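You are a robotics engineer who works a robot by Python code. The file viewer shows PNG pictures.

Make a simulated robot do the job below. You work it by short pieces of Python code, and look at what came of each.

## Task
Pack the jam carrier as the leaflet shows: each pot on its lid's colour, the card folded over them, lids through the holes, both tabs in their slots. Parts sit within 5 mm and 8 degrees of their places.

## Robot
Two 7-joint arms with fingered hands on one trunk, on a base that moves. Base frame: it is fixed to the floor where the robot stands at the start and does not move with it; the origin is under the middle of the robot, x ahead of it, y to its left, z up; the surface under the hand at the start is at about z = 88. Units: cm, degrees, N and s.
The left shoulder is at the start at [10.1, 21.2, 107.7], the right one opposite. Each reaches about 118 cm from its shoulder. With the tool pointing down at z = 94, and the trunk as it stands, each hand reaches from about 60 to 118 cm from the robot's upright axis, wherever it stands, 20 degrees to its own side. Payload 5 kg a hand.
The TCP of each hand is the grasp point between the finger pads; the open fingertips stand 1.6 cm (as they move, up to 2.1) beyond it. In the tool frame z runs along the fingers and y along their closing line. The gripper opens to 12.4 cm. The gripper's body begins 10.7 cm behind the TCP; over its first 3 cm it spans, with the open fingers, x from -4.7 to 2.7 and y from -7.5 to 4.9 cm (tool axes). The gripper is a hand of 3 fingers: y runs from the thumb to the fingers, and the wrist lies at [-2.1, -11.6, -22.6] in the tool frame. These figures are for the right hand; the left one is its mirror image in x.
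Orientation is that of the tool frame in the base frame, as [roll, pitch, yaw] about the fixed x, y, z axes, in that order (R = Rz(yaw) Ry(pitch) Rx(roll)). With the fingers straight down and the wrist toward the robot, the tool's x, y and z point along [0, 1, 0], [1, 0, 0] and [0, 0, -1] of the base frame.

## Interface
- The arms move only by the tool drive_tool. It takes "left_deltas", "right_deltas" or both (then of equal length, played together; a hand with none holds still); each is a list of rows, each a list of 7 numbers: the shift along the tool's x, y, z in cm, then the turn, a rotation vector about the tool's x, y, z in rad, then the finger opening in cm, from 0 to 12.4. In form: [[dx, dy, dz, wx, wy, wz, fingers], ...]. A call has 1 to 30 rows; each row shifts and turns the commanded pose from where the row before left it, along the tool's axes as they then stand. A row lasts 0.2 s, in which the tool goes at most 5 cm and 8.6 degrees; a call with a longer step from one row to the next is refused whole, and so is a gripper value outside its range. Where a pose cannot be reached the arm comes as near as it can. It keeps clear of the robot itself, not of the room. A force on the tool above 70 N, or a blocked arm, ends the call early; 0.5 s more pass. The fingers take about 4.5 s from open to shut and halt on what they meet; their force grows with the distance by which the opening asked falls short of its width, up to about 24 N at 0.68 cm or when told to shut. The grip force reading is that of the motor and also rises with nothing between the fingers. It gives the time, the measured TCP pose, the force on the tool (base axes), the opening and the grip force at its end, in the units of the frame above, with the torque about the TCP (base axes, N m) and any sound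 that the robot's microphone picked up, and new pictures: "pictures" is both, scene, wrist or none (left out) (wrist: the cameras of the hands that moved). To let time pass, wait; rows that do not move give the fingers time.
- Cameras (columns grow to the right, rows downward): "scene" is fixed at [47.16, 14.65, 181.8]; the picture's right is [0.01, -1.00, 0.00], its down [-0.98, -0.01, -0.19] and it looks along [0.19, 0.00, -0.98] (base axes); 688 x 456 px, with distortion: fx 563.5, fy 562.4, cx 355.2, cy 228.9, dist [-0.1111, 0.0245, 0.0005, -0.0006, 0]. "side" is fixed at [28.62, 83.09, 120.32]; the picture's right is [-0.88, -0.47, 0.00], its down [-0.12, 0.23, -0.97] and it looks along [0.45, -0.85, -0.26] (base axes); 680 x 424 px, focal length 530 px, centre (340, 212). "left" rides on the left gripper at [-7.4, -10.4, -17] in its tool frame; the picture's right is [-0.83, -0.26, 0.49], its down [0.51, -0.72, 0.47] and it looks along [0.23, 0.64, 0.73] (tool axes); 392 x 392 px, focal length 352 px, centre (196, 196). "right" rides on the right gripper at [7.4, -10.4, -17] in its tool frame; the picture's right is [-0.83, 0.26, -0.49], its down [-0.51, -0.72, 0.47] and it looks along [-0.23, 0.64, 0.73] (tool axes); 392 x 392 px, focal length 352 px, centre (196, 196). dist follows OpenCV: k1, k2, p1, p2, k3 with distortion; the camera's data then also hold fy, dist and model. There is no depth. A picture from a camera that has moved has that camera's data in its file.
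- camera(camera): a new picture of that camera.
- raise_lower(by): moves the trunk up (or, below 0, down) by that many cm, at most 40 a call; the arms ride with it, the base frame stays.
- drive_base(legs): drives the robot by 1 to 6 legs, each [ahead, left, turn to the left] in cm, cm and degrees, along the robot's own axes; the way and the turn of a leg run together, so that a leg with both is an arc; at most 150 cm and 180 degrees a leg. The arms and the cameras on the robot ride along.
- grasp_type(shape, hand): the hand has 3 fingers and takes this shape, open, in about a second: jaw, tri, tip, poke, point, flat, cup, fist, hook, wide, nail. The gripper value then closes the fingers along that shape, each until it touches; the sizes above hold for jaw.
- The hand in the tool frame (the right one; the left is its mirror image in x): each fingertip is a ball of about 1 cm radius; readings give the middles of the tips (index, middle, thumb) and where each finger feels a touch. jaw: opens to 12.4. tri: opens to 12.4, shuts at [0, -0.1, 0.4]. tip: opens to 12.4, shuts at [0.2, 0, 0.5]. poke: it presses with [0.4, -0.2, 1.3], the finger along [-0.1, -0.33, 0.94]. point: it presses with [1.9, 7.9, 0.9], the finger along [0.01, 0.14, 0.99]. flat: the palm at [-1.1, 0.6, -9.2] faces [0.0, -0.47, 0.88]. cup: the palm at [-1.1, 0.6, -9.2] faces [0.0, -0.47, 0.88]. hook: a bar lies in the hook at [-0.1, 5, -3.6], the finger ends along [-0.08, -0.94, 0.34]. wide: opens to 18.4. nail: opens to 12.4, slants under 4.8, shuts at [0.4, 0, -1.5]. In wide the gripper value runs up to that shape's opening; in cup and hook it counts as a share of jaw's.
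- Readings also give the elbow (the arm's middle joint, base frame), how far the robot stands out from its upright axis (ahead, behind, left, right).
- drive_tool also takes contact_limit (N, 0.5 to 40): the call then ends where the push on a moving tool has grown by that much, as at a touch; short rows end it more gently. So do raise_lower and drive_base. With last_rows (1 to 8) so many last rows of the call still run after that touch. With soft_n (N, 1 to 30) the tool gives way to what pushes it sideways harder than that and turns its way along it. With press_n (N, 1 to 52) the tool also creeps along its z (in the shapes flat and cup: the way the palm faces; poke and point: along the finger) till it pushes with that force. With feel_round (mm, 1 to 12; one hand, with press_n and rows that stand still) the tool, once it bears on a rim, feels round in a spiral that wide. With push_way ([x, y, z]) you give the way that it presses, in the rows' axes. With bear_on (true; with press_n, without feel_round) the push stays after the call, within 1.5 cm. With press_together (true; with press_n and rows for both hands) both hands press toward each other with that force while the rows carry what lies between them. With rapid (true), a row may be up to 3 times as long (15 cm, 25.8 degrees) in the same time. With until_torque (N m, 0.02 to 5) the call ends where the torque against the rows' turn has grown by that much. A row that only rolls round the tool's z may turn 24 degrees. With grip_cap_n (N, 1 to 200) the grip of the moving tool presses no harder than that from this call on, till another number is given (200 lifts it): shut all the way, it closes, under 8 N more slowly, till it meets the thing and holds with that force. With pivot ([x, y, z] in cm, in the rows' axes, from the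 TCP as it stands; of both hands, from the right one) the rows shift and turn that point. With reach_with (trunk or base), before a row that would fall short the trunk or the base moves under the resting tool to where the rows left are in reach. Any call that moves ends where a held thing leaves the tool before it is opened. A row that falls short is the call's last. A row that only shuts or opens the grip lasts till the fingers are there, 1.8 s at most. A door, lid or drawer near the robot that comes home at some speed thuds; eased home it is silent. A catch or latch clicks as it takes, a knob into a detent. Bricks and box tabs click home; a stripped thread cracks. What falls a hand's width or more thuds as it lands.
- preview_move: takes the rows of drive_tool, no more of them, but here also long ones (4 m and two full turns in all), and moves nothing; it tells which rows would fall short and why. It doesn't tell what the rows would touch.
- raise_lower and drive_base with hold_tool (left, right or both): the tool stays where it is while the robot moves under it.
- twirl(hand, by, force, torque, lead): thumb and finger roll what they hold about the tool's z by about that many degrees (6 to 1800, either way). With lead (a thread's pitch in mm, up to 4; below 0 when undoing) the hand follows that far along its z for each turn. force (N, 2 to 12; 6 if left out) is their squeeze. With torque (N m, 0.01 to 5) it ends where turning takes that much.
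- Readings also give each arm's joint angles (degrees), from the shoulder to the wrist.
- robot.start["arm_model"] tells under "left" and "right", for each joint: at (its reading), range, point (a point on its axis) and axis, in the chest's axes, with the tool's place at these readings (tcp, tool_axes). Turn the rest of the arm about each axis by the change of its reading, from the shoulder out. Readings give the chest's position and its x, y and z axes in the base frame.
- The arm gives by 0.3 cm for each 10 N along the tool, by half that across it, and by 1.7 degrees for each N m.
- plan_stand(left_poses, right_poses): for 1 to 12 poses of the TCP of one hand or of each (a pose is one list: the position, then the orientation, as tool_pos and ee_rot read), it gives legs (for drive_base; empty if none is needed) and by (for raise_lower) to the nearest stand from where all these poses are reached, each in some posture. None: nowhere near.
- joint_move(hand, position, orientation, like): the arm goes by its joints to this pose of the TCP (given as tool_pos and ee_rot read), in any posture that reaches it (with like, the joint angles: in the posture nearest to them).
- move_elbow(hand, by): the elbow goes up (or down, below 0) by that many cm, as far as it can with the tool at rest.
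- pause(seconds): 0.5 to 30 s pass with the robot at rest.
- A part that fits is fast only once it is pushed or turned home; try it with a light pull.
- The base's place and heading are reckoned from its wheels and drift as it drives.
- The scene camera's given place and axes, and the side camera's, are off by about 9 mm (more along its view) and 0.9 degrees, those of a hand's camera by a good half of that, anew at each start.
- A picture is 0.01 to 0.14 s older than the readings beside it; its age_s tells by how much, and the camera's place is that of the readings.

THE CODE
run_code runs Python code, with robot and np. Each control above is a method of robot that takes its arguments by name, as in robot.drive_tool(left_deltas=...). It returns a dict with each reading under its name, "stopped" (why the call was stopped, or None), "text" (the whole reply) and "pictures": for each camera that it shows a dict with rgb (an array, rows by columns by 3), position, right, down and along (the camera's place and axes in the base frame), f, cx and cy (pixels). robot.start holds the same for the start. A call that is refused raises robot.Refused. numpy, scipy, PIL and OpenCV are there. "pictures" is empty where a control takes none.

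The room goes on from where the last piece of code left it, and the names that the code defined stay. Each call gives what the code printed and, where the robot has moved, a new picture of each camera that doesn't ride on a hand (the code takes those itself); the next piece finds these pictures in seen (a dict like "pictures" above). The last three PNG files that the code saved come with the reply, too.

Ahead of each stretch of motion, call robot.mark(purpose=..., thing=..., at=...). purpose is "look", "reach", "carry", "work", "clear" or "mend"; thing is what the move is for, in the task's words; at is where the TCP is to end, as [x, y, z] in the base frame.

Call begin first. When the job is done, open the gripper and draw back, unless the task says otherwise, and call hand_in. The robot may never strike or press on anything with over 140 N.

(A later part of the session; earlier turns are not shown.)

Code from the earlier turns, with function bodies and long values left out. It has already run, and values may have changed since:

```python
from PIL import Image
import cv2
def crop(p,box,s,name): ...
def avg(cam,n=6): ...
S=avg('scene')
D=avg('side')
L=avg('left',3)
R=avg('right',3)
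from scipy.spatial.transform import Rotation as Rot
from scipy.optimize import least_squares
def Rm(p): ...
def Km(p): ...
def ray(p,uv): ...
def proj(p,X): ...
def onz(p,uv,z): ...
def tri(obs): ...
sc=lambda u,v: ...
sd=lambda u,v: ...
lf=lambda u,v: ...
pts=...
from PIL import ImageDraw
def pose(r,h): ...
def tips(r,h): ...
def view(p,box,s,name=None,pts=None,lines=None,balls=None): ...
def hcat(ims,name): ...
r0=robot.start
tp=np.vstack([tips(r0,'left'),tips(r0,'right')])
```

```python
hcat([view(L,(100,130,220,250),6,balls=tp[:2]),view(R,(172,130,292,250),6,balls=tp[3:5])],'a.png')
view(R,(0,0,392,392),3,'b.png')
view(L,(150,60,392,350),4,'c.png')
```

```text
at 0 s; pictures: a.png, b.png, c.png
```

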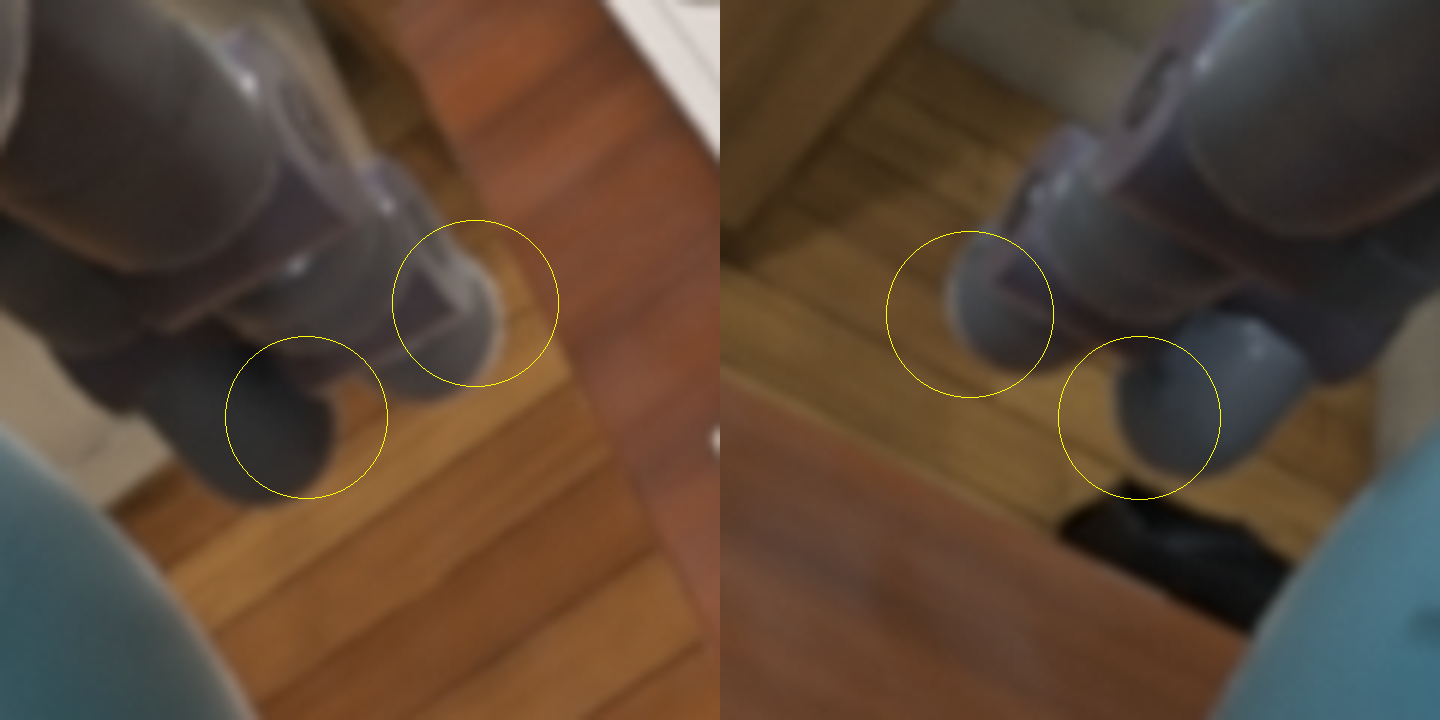

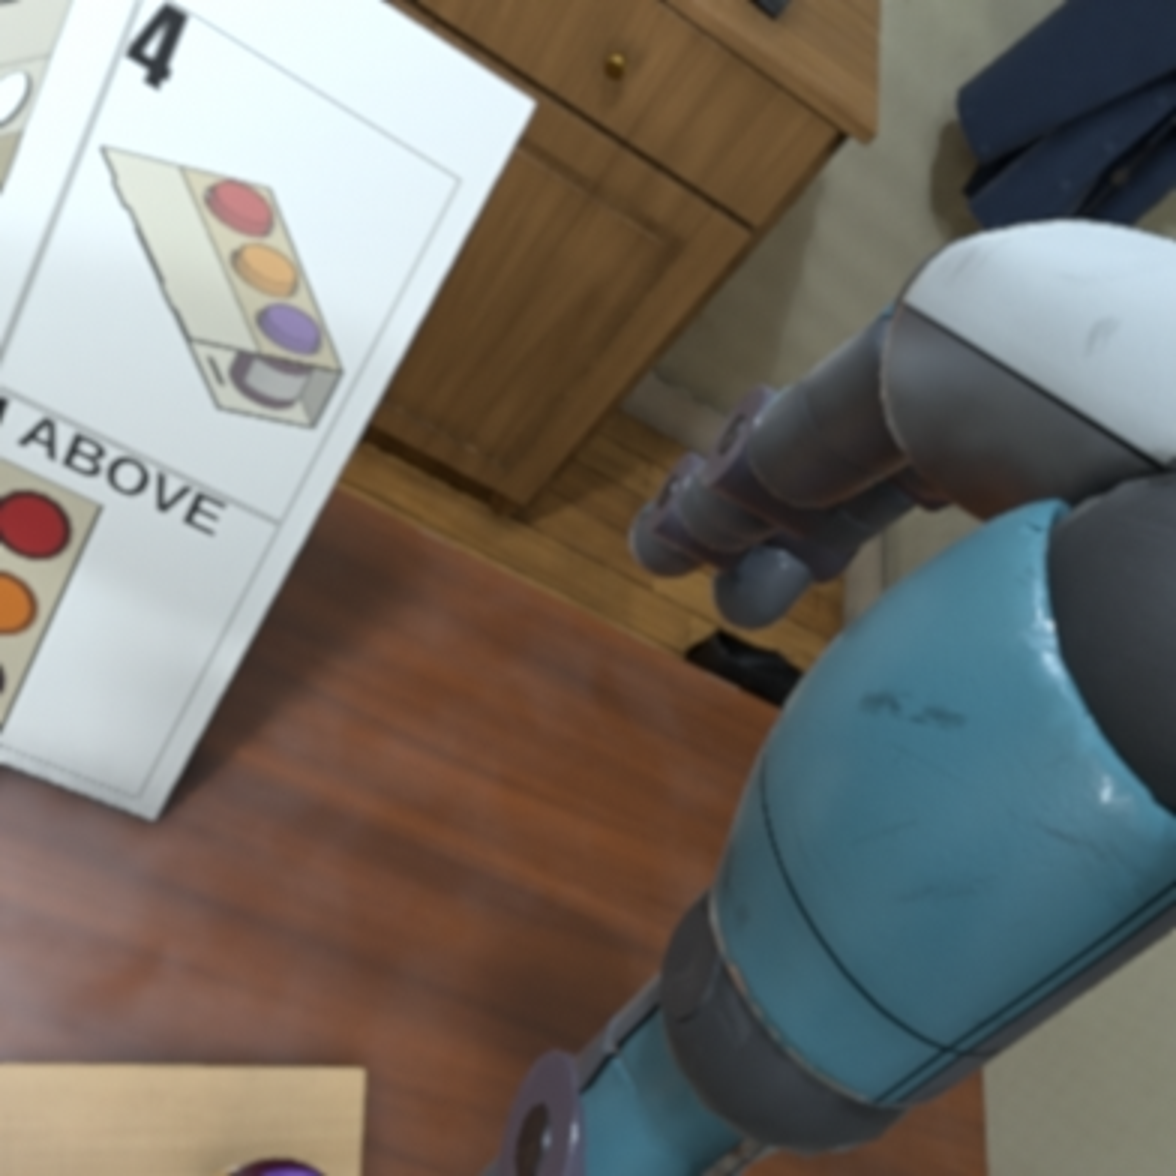

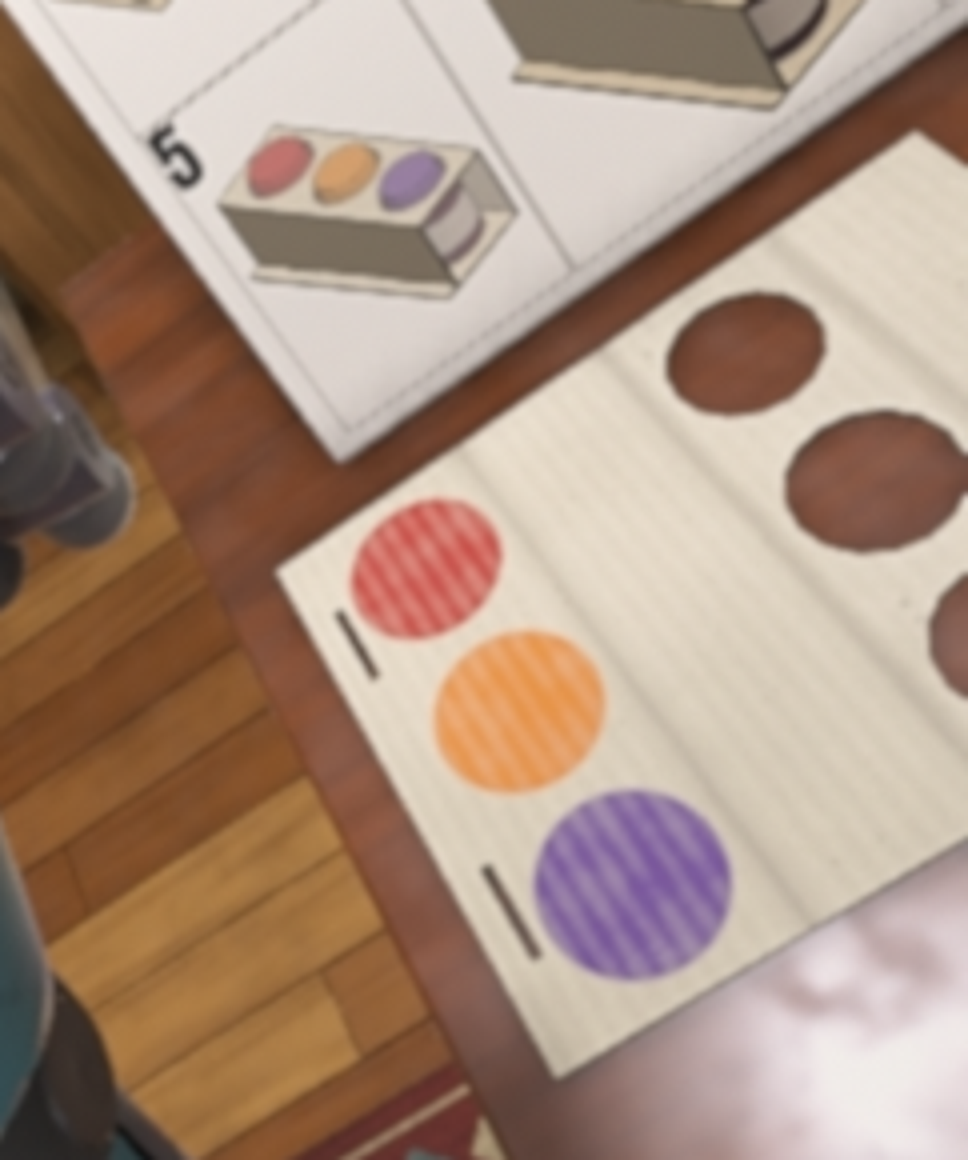

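```python
S['cam']='scene';D['cam']='side';L['cam']='left';R['cam']='right'
s2=lambda u,v:(360+u/7,145+v/7); d2=lambda u,v:(310+u/8,180+v/8); r3=lambda u,v:(u/3,v/3); l4=lambda u,v:(150+u/4,60+v/4)
s3=lambda u,v:(150+u/4,v/4); d3=lambda u,v:(10+u/4,90+v/4)
OBS={k:list(v) for k,v in pts.items()}
OBS.update({
'bFL':[(S,s2(63,415)),(D,d2(72,686))],'bNL':[(S,s2(240,879)),(D,d2(649,711))],
'bNR':[(S,s2(1240,519)),(D,d2(684,353))],'bFR':[(S,s2(1052,75)),(D,d2(229,336)),(R,r3(366,1069))],
'lo':[(S,s2(359,519)),(D,d2(381,325))],'lr':[(S,s2(716,459)),(D,d2(475,229))],'lp':[(S,s2(1060,278)),(D,d2(446,136))],
'lfBL':[(S,sc(245,42)),(D,sd(96,660)),(L,l4(341,464))],
'lfBR':[(S,s3(1172,502)),(D,sd(802,243)),(R,r3(156,822))],
'lfTR':[(D,d3(833,36)),(R,r3(538,103))],
'lfred':[(S,s3(991,323)),(D,sd(597,86)),(R,r3(31,523))],
'lfr2':[(S,s3(555,317)),(D,sd(301,160)),(L,lf(580,78))],
'lfp2':[(S,s3(677,397)),(D,sd(437,232)),(L,lf(668,90))],
})
CAMS=['scene','side','left','right']
CE={c:np.zeros(6) for c in CAMS}
def cor(p,e=None):
    e=CE[p['cam']] if e is None else e
    q=dict(p); M=Rm(p); q['position']=np.array(p['position'])+e[:3]@M
    M2=Rot.from_rotvec(e[3:]).as_matrix().T@M
    q['right'],q['down'],q['along']=M2; return q
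# card model: u from the slot edge to the right, w along the creases (ahead), origin mid of slot edge
def cardpts(c):
    x,y,z,yaw,W,Lc,uc,uh,us,pit,ws=c
    loc={'FL':(0,W/2),'NL':(0,-W/2),'FR':(Lc,W/2),'NR':(Lc,-W/2),'red':(uc,pit),'org':(uc,0),'pur':(uc,-pit),'h1':(uh,pit),'h2':(uh,0),'h3':(uh,-pit),'s1':(us,ws),'s2':(us,-ws)}
    ew=np.array([np.cos(yaw),np.sin(yaw),0]);eu=np.array([np.sin(yaw),-np.cos(yaw),0])
    return {k:np.array([x,y,z])+u*eu+w*ew for k,(u,w) in loc.items()}
CP=np.array([67.4,45,88.6,0.07,20.6,26.4,4.6,17.3,1.2,6.65,5.5])
KNOWN=[]; ZPRI=[88.3,0.6]
def BA(verbose=True):
    global CP,XP
    free=[k for k in OBS if k not in cardpts(CP)]
    x0=np.r_[np.concatenate([CE[c] for c in CAMS]),CP,np.concatenate([tri([(cor(o[0]),o[1]) for o in OBS[k]])[0] for k in free])]
    def un(x):
        ce={c:x[6*i:6*i+6] for i,c in enumerate(CAMS)}; cp=x[24:35]; X=cardpts(cp)
        X.update({k:x[35+3*i:38+3*i] for i,k in enumerate(free)}); return ce,cp,X
    def f(x):
        ce,cp,X=un(x); r=[]; cache={}
        def C(p):
            if id(p) not in cache: cache[id(p)]=cor(p,ce[p['cam']])
            return cache[id(p)]
        for k,o in OBS.items():
            for p,uv in o: r+=list((proj(C(p),X[k])[0]-uv)/0.5)
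        for p,uv,Xk,s in KNOWN: r+=list((proj(C(p),Xk)[0]-uv)/s)
        for c in CAMS:
            g=1 if c in('scene','side') else .55
            r+=list(ce[c]/(g*np.array([.5,.5,.8,.009,.009,.009])))
        zb=[X[k][2] for k in('bFL','bNL','bNR','bFR')]; r+=list((np.array(zb)-np.mean(zb))/.02)
        zb=[X[k][2] for k in('lo','lr','lp')]; r+=list((np.array(zb)-np.mean(zb))/.02)
        r.append((X['lfBL'][2]-X['lfBR'][2])/.03); r.append((cp[2]-ZPRI[0])/ZPRI[1])
        return np.array(r)
    s=least_squares(f,x0,loss='soft_l1',f_scale=2,x_scale='jac')
    ce,CP,XP=un(s.x); CE.update(ce)
    cov=np.linalg.inv(s.jac.T@s.jac); sg=np.sqrt(np.diag(cov))
    if verbose:
        print('cost',s.cost,len(s.fun))
        for c in CAMS: print(c,CE[c][:3],np.degrees(CE[c][3:]))
        print('card',CP,'yaw',np.degrees(CP[3]),'sig',sg[24:27])
        for i,k in enumerate(free): print(k,XP[k],sg[35+3*i:38+3*i])
        for k,o in OBS.items():
            for p,uv in o:
                e=proj(cor(p),XP[k])[0]-uv
                if np.abs(e).max()>1: print('res',k,p['cam'],e)
BA()
hcat([view(cor(S),(60,170,160,350),4,balls=tp),view(cor(S),(500,0,600,180),4,balls=tp),view(cor(D),(180,60,400,200),4,balls=tp)],'a.png')
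hcat([view(cor(L),(100,130,220,250),5,balls=tp[:2]),view(cor(R),(172,130,292,250),5,balls=tp[3:5])],'b.png')
```

```text
cost 16.115877661541226 163
scene [ 0.14 -0.07  0.23] [ 0.18  0.42 -0.9 ]
side [ 0.41 -0.47 -1.35] [-0.19 -0.05 -0.22]
left [-0.03 -0.1  -0.11] [0.12 0.17 0.17]
right [-0.16  0.04  0.64] [-0.04 -0.05  0.22]
card [67.61 44.57 88.37  0.08 20.81 26.92  4.69 17.65  1.25  6.72  5.6 ] yaw 4.655562516411968 sig [0.28 0.28 0.37]
bFL [70.08 11.72 88.77] [0.3  0.25 0.38]
bNL [58.84  7.32 88.77] [0.28 0.26 0.38]
bNR [ 68.15 -17.16  88.77] [0.33 0.38 0.38]
bFR [ 79.53 -12.88  88.77] [0.36 0.35 0.38]
lo [66.14  5.26 95.59] [0.29 0.26 0.35]
lr [67.71 -2.83 95.59] [0.3  0.3  0.35]
lp [ 72.21 -10.85  95.59] [0.33 0.34 0.35]
lfBL [80.9  41.51 88.44] [0.34 0.28 0.38]
lfBR [84.75 -1.16 88.44] [0.37 0.3  0.38]
lfTR [ 99.83   0.23 114.83] [0.46 0.28 0.28]
lfred [88.89  7.62 97.16] [0.38 0.27 0.35]
lfr2 [88.05 25.16 98.43] [0.36 0.25 0.33]
lfp2 [86.36 20.43 94.71] [0.36 0.25 0.35]
at 0 s; pictures: a.png, b.png
```

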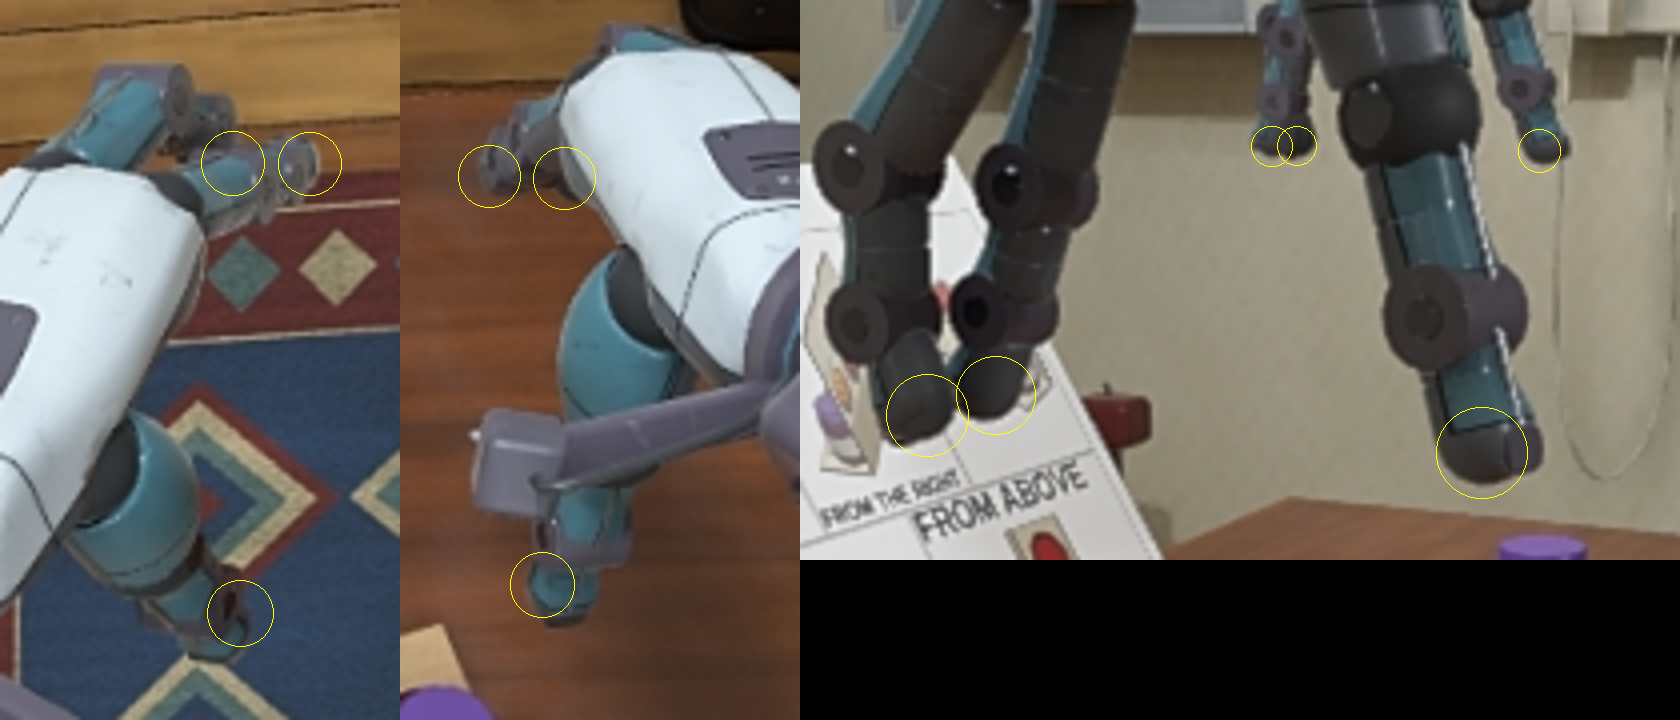

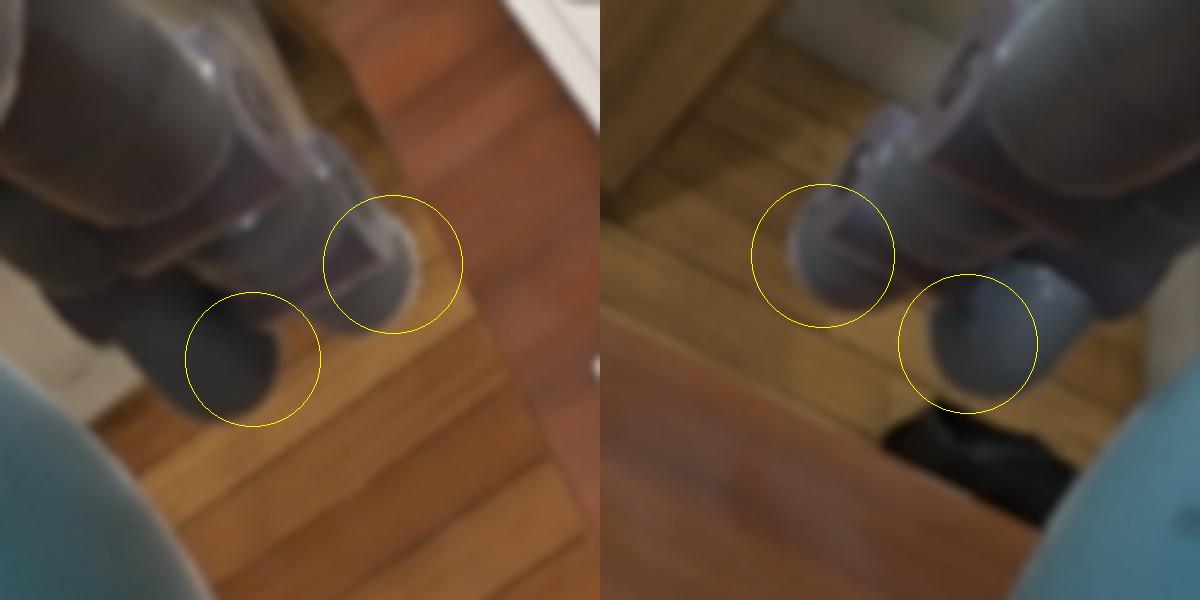

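```python
from scipy.spatial.transform import Slerp
from scipy.interpolate import PchipInterpolator
R0=np.array([[0,1,0],[1,0,0],[0,0,-1.]]).T
def Rz(a): return Rot.from_euler('z',a,degrees=True).as_matrix()
def Rax(ax,a): return Rot.from_rotvec(np.radians(a)*np.array(ax,float)/np.linalg.norm(ax)).as_matrix()
def down(yaw): return Rz(yaw)@R0
CMD={h:[*pose(r0,h),12.4] for h in('left','right')}
last=r0
def ang(A,B): return np.degrees(Rot.from_matrix(A.T@B).magnitude())
def path(start,wps,step=3.5,astep=7,n=None,ease=True):
    """smooth poses through waypoints (p,R,g)"""
    W=[start]+[[np.array(w[0],float),w[1],w[2]] for w in wps]
    d=[max(np.linalg.norm(b[0]-a[0])/step,ang(a[1],b[1])/astep,1e-3) for a,b in zip(W,W[1:])]
    s=np.r_[0,np.cumsum(d)]
    Pp=PchipInterpolator(s,np.array([w[0] for w in W])); Sl=Slerp(s,Rot.from_matrix([w[1] for w in W]))
    m=n or max(1,int(np.ceil(s[-1]*(1.15 if ease else 1))))
    while True:
        t=np.arange(1,m+1)/m
        if ease: t=0.5*t+0.5*(3*t**2-2*t**3)
        t=np.minimum(t*s[-1],s[-1])
        out=[[Pp(x),Sl(x).as_matrix(),float(np.interp(x,s,[w[2] for w in W]))] for x in t]
        q=[start]+out
        if all(np.linalg.norm(b[0]-a[0])<4.9 and ang(a[1],b[1])<8.5 for a,b in zip(q,q[1:])): return out
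        if n: raise ValueError('too few rows')
        m+=1
def rows(start,poses):
    p,Rr=start[0],start[1];o=[]
    for q,Q,g in poses:
        o.append([*map(float,Rr.T@(q-p)),*map(float,Rot.from_matrix(Rr.T@Q).as_rotvec()),float(g)]);p,Rr=q,Q
    return o
def show(r,hs):
    print('t',r['clock'],'stopped',r['stopped'],{k:v for k,v in r.items() if 'sound' in k or 'touch' in k or 'heard' in k})
    for h in hs:
        p,Rr=pose(r,h)
        print(h,p,'err',p-CMD[h][0],round(ang(Rr,CMD[h][1]),2),'F',r[h+'_force'],'T',r[h+'_torque'],'w',r[h+'_width'],'gf',r[h+'_grasp_force'],'tips',r[h+'_fingertips'],'J',r[h+'_joint angles'])
def run(left=None,right=None,**kw):
    global last
    a={};hs=[]
    for h,ps in(('left',left),('right',right)):
        if ps: a[h+'_deltas']=rows(CMD[h],ps);hs.append(h)
    r=robot.drive_tool(**a,**kw); last=r
    for h,ps in(('left',left),('right',right)):
        if ps: CMD[h]=list(ps[-1]) if not r['stopped'] else [*pose(r,h),ps[-1][2]]
    show(r,hs); return r
def prev(h,poses,start=None):
    r=robot.preview_move(**{h+'_deltas':rows(start or CMD[h],poses)}); print(r['text'])
def pic(c,n=3):
    p=avg(c,n);p['cam']=c;return p
EZ=np.array([0,0,1.])
def gp(c,z,yaw,off=(-0.35,0,0)):
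    Q=down(yaw);return np.array([c[0],c[1],z])-Q@np.array(off),Q
seq=[]
for a,b in(('lo','org'),('lr','red'),('lp','pur')):
    seq+=[[*gp(XP[a],99,45),8.5],[*gp(XP[a],92.7,45),8.5],[*gp(XP[a],96,45),8.5],[*gp(XP[b],95,70),8.5],[*gp(XP[b],92.3,70),8.5],[*gp(XP[b],99,70),8.5]]
prev('right',seq)
```

```text
every row is in reach
right fingertips at the last pose, as now bent (base frame): [[62.6, 46.4, 98.5], [65.0, 45.6, 98.4], [58.5, 32.6, 98.7]]
at 0 s; pictures: scene, side
```

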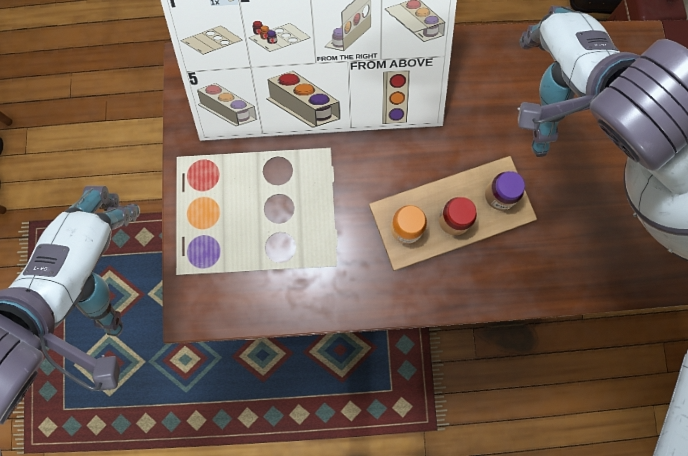

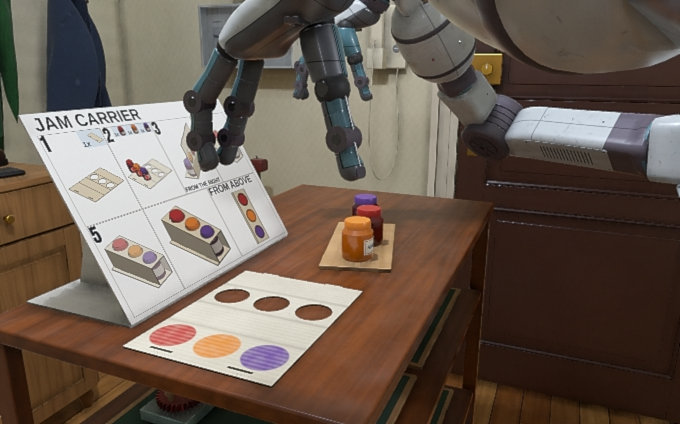

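```python
p,Q=gp(XP['lo'],99.5,60)
robot.mark(purpose='reach',thing='orange pot',at=list(map(float,gp(XP['lo'],92.7,60)[0])))
r=run(right=path(CMD['right'],[(p,Q,8.2)],step=2.6,astep=6.5))
print(r['text'])
R1=pic('right');D1=pic('side');S1=pic('scene');r1=r
t=tips(r,'right')
view(cor(R1),(0,0,392,392),3,'a.png',pts=np.array(list(XP.values())),balls=t)
view(cor(D1),(290,130,430,280),7,'b.png',balls=t)
```

```text
t 3.0 stopped None {}
right [65.74  5.38 99.44] err [-0.1  -0.05 -0.06] 0.22 F [-0.1, 0.4, 0.5] T [-0.02, -0.03, -0.01] w 8.01 gf 0.0 tips [[0.82, 5.01, 0.53], [-1.5, 4.96, 0.57], [0.03, -5.11, 0.29]] J [111.5, 29.1, -52.9, 114.4, 77.1, -87.4, 17.5]
clock: 3.0
left_tool_pos: [55.74, 43.0, 112.37]
left_ee_rot: [180.0, -0.1, 90.0]
left_force: [0.0, -0.3, -0.9]
left_torque: [-0.01, -0.02, -0.03]
left_width: 12.37
left_grasp_force: 0.0
left_shape: jaw
left_fingertips: [[-0.96, 7.08, 0.36], [1.65, 7.06, 0.46], [-0.08, -7.25, 0.32]]
left_joint angles: [51.5, 97.9, 19.3, 123.9, 94.5, -83.5, 36.5]
left_elbow: [11.6, 68.4, 116.15]
right_tool_pos: [65.74, 5.38, 99.44]
right_ee_rot: [-179.8, 0.1, 150.0]
right_force: [-0.1, 0.4, 0.5]
right_torque: [-0.02, -0.03, -0.01]
right_width: 8.01
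right_grasp_force: 0.0
right_shape: jaw
right_fingertips: [[0.82, 5.01, 0.53], [-1.5, 4.96, 0.57], [0.03, -5.11, 0.29]]
right_joint angles: [111.5, 29.1, -52.9, 114.4, 77.1, -87.4, 17.5]
right_elbow: [52.41, -42.02, 98.64]
right joints allow a turn about the tool's z of: [170.0, -180.0]
trunk travel left (down, up): [-26.6, 29.8]
robot x, y, heading: [-0.01, -0.16, -0.0]
stands out: [72.7, 29.8, 77.1, 51.0]
chest position: [8.39, -0.12, 108.94]
chest axes: [[0.803, 0.0, -0.596], [0.0, 1.0, 0.0], [0.596, 0.0, 0.803]]
at 3 s; pictures: scene, side, a.png, b.png
```

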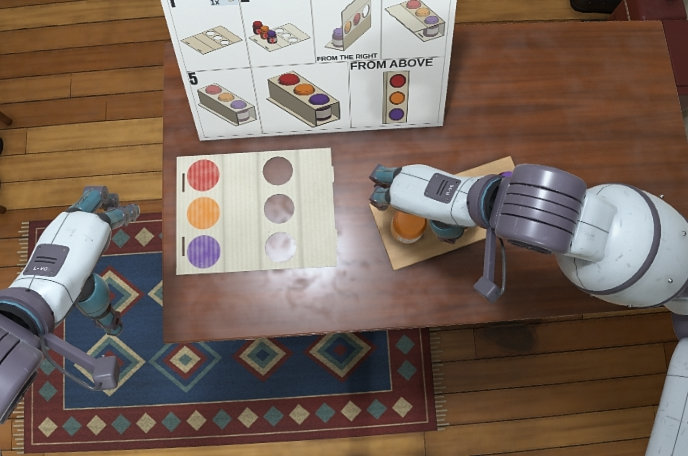

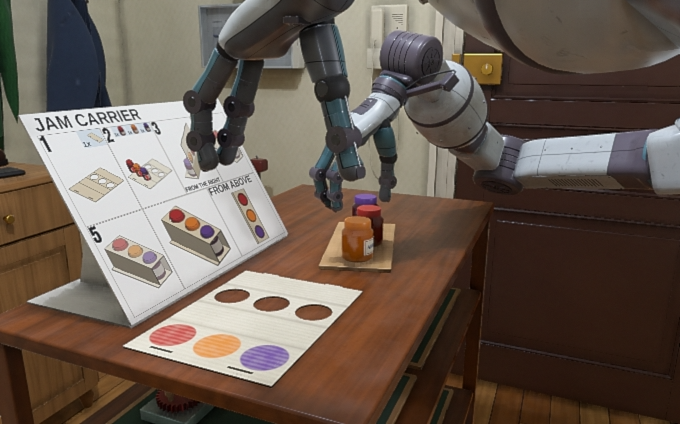

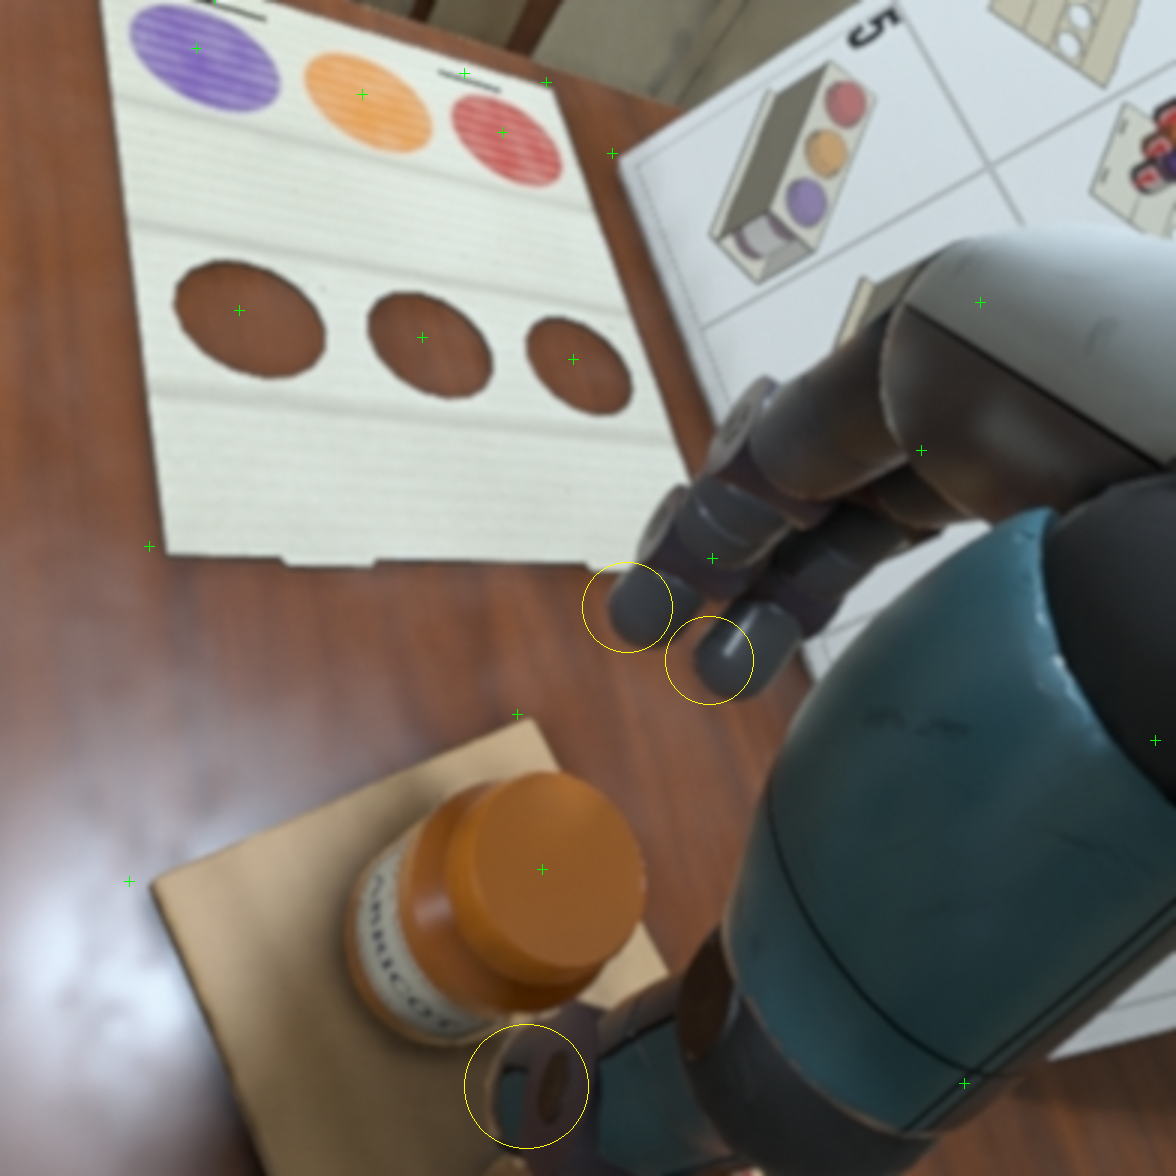

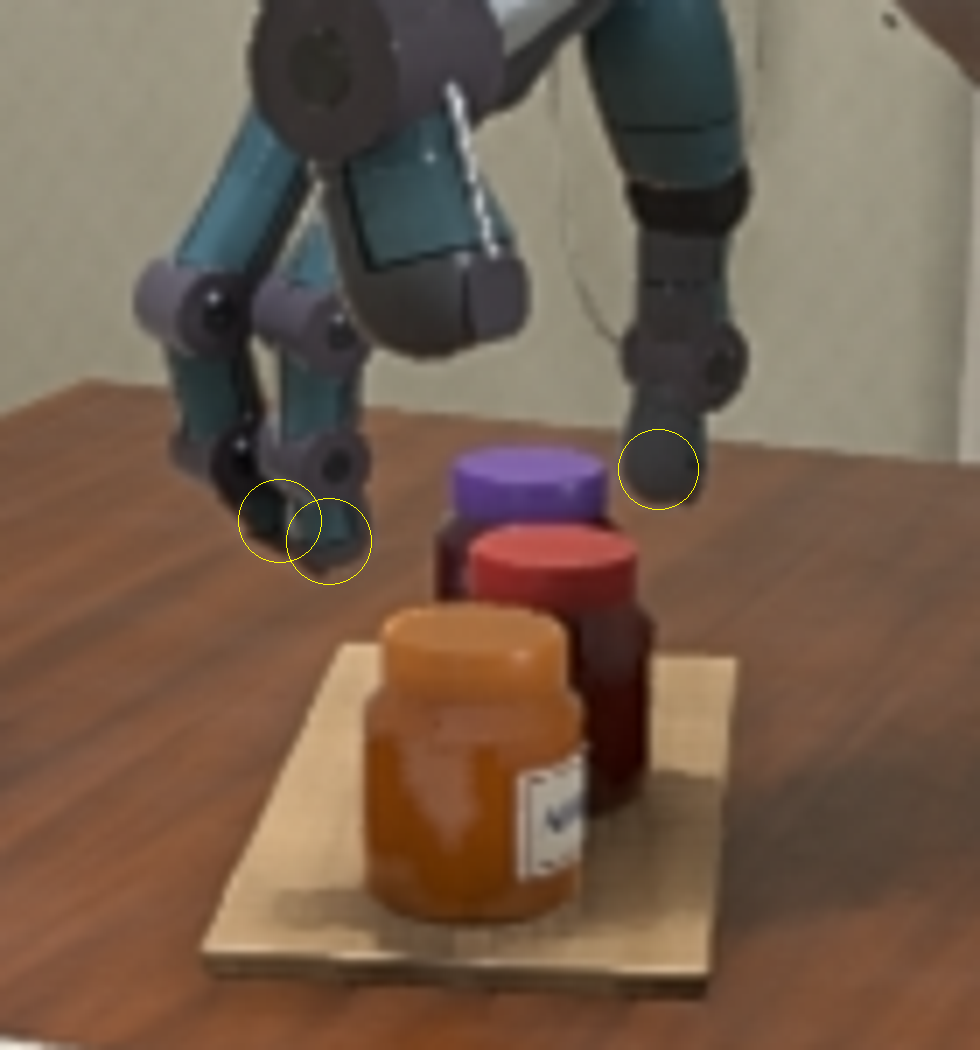

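```python
from scipy.ndimage import map_coordinates,gaussian_filter
def edge_pts(p,X,k=3.0,sig=0.7):
    """X: polyline in 3D; returns image points of the strongest colour edge along normals, and strength"""
    q=cor(p);uv=proj(q,X);tg=np.gradient(uv,axis=0);tg/=np.linalg.norm(tg,axis=1,keepdims=True);n=np.c_[tg[:,1],-tg[:,0]]
    im=[gaussian_filter(p['rgb'][...,c].astype(float),sig) for c in range(3)]
    s=np.arange(-k,k+.01,.1);G=uv[:,None]+s[None,:,None]*n[:,None]
    v=np.stack([map_coordinates(i,[G[...,1]-.5,G[...,0]-.5],order=3,mode='nearest') for i in im],-1)
    g=np.linalg.norm(np.gradient(v,axis=1),axis=-1)*10;j=g.argmax(1)
    H,W=im[0].shape;ok=(j>1)&(j<len(s)-2)&(uv[:,0]>2)&(uv[:,0]<W-2)&(uv[:,1]>2)&(uv[:,1]<H-2)
    return G[np.arange(len(j)),j],g.max(1)*ok
def circ(c,r,a0=0,a1=360,n=72):
    a=np.radians(np.linspace(a0,a1,n));return np.array(c)+r*np.c_[np.cos(a),np.sin(a),0*a]
def fitcirc(p,c,r,k=(5,2.5,2),fixr=False,a0=0,a1=360,thr=3):
    c=np.array(c,float)
    for kk in k:
        uv,g=edge_pts(p,circ(c,r,a0,a1),kk);X=onz(cor(p),uv[g>thr],c[2])
        s=least_squares(lambda x:np.r_[np.linalg.norm(X[:,:2]-x[:2],axis=1)-(r if fixr else x[2]),(x[2]-r)*1e-3],[c[0],c[1],r],loss='cauchy',f_scale=.04)
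        c[:2]=s.x[:2];r=s.x[2]
    return c,r,np.median(np.abs(s.fun))
for k,uv in dict(NR=(166,554),FL=(552,88),bFL=(531,717),bNL=(152,885),lo=(558,869),lfBL=(617,160),red=(507,141),org=(368,102),pur=(204,58),h1=(579,365),h2=(430,344),h3=(250,318)).items(): OBS[k].append((R1,r3(*uv)))
BA(False)
for k in('red','org','pur','h1','h2','h3','lo','lr','lp'):
    for i,(p,uv) in enumerate(OBS[k]):
        c0=onz(cor(p),uv,XP[k][2])[0]
        c,rr,e=fitcirc(p,c0,{'h':2.6,'l':2.15}.get(k[0],2.85),k=(2,1.5))
        u2=proj(cor(p),c)[0];print(k,p['cam'],c,round(rr,2),round(e,3),u2-uv)
        if k[0]!='l': OBS[k][i]=(p,u2)
BA()
view(cor(R1),(90,230,250,370),7,'a.png',lines=[circ(XP['lo'],2.17),circ(XP['lo']-[0,0,1.4],2.17),circ([*XP['lo'][:2],XP['bFL'][2]],2.6)])
```

```text
red scene [74.88 40.62 88.38] 2.84 0.016 [-0.09 -0.02]
red side [74.88 40.59 88.38] 2.81 0.018 [ 0.21 -0.19]
red left [74.89 40.65 88.38] 2.8 0.013 [-0.51  0.  ]
red right [74.93 40.57 88.38] 2.77 0.015 [ 0.42 -0.24]
org scene [68.19 40.05 88.38] 2.83 0.004 [-0.09 -0.13]
org side [68.2  40.02 88.38] 2.82 0.009 [ 0.29 -0.23]
org left [68.2  40.06 88.38] 2.81 0.008 [-0.32 -0.51]
org right [68.28 40.07 88.38] 2.79 0.013 [0.81 0.12]
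pur scene [61.52 39.48 88.38] 2.83 0.015 [-0.06  0.06]
pur side [61.53 39.46 88.38] 2.82 0.012 [ 0.15 -0.27]
pur left [61.52 39.48 88.38] 2.82 0.008 [-0.69 -0.39]
pur right [61.63 39.57 88.38] 2.8 0.01 [ 1.22 -0.11]
h1 scene [75.97 27.72 88.38] 2.59 0.015 [ 0. -0.]
h1 side [75.95 27.73 88.38] 2.52 0.018 [ 0.03 -0.  ]
h1 left [75.96 27.75 88.38] 2.52 0.011 [-0.17  0.27]
h1 right [75.96 27.66 88.38] 2.5 0.014 [0.51 0.2 ]
h2 scene [69.28 27.15 88.38] 2.6 0.015 [-0.07 -0.1 ]
h2 side [69.28 27.16 88.38] 2.54 0.014 [ 0.05 -0.14]
h2 right [69.33 27.14 88.38] 2.51 0.011 [0.7  0.07]
h3 scene [62.7  26.61 88.38] 2.6 0.037 [-0.3  -0.22]
h3 side [62.61 26.6  88.38] 2.54 0.013 [-0.05 -0.13]
h3 right [62.68 26.62 88.38] 2.53 0.009 [0.95 0.09]
lo scene [66.37  5.49 95.63] 2.14 0.016 [-0.03  0.37]
lo side [66.63  5.06 95.63] 2.19 0.023 [ 0.03 -0.89]
lo right [66.48  5.56 95.63] 2.2 0.02 [ 1.06 -0.66]
lr scene [68.03 -2.62 95.63] 2.18 0.015 [0.36 0.06]
lr side [68.24 -3.02 95.63] 2.2 0.044 [-0.2 -0.6]
lp scene [ 72.57 -10.55  95.63] 2.17 0.029 [-0.16 -0.34]
lp side [ 72.81 -11.08  95.63] 2.19 0.051 [-0.02 -0.66]
cost 17.506972152635054 187
scene [ 0.04 -0.17  0.53] [ 0.29  0.36 -1.04]
side [ 0.22 -0.39 -1.24] [-0.14 -0.16 -0.26]
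left [-0.13 -0.16  0.11] [0.11 0.09 0.03]
right [-0.34 -0.18  0.64] [ 0.13 -0.    0.26]
card [67.82 44.72 88.39  0.08 20.77 26.89  4.69 17.62  1.25  6.69  5.59] yaw 4.81744648964735 sig [0.16 0.26 0.28]
bFL [70.38 11.96 88.83] [0.11 0.14 0.29]
bNL [59.18  7.51 88.83] [0.1  0.12 0.29]
bNR [ 68.49 -16.85  88.83] [0.11 0.12 0.29]
bFR [ 79.8  -12.56  88.83] [0.11 0.1  0.29]
lo [66.4   5.54 95.63] [0.1  0.12 0.28]
lr [68.02 -2.56 95.63] [0.11 0.12 0.28]
lp [ 72.52 -10.55  95.63] [0.11 0.12 0.28]
lfBL [81.07 41.7  88.46] [0.18 0.26 0.29]
lfBR [85.02 -0.86 88.47] [0.13 0.12 0.29]
lfTR [100.13   0.53 114.86] [0.23 0.15 0.27]
lfred [89.12  7.92 97.21] [0.16 0.14 0.29]
lfr2 [88.25 25.39 98.44] [0.18 0.2  0.28]
lfp2 [86.58 20.66 94.73] [0.17 0.19 0.29]
at 3 s; pictures: a.png
```

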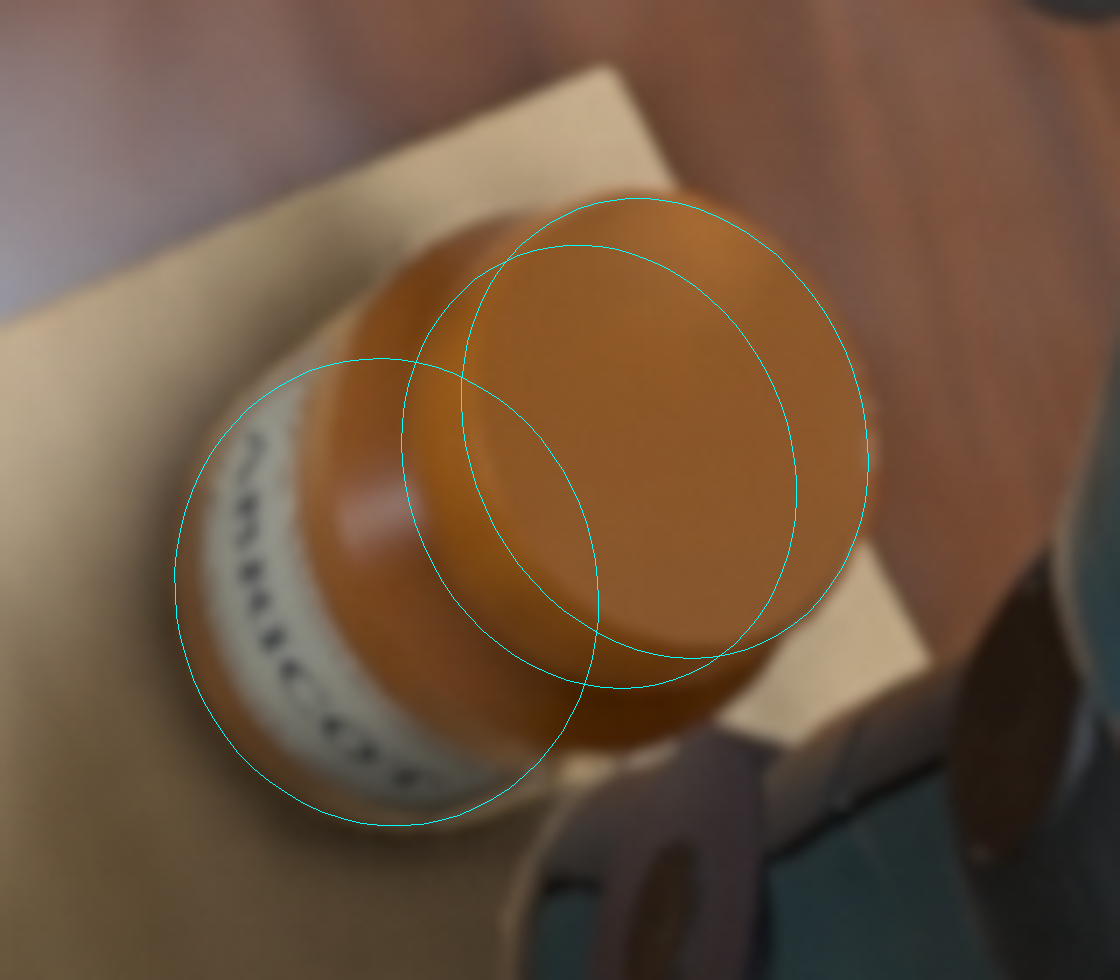

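```python
p,Q=gp(XP['lo'],92.8,60)
robot.mark(purpose='reach',thing='orange pot',at=list(map(float,p)))
r=robot.move_elbow(hand='right',by=9); show(r,['right']); print(r['right_elbow'])
ps=path(CMD['right'],[(p,Q,7.4)],step=2)
r=run(right=ps+[[p,Q,4.2]],grip_cap_n=10); print(r['right_elbow'])
print([l for l in r['text'].split('\n') if 'feel' in l or 'touch' in l])
R2=pic('right');D2=pic('side');r2=r
t=tips(r,'right')
def potlines(c,zb): return [circ([c[0],c[1],zb+6.9],2.17),circ([c[0],c[1],zb],2.6)]
view(cor(R2),(0,0,392,392),3,'a.png',pts=np.array(list(XP.values())),balls=t,lines=potlines(XP['lo'],88.83))
view(cor(D2),(290,160,430,280),7,'b.png',balls=t,lines=potlines(XP['lo'],88.83))
```

```text
t 4.3 stopped None {}
right [65.78  5.41 99.4 ] err [-0.06 -0.02 -0.1 ] 0.14 F [0.1, 0.6, -0.2] T [-0.01, 0.02, 0.02] w 8.12 gf 0.1 tips [[0.82, 5.01, 0.53], [-1.5, 4.96, 0.57], [0.01, -5.2, 0.39]] J [124.1, 35.1, -68.5, 114.4, 84.3, -74.3, 19.6]
[51.03, -46.1, 107.29]
t 7.0 stopped None {'right_touch': [[0.53, 2.48, 0.57], [-1.39, 2.5, 0.57], [-0.2, -2.72, 0.42]]}
right [66.17  5.59 92.76] err [ 0.08 -0.12 -0.04] 0.1 F [0.0, 0.5, -0.2] T [0.02, 0.01, 0.02] w 4.5 gf 10.9 tips [[0.79, 3.16, 0.52], [-1.44, 3.19, 0.48], [0.02, -3.59, 0.41]] J [119.0, 36.0, -71.4, 116.0, 78.6, -70.4, 19.6]
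[50.58, -46.37, 103.78]
['right_touch: [[0.53, 2.48, 0.57], [-1.39, 2.5, 0.57], [-0.2, -2.72, 0.42]]']
at 7 s; pictures: scene, side, a.png, b.png
```

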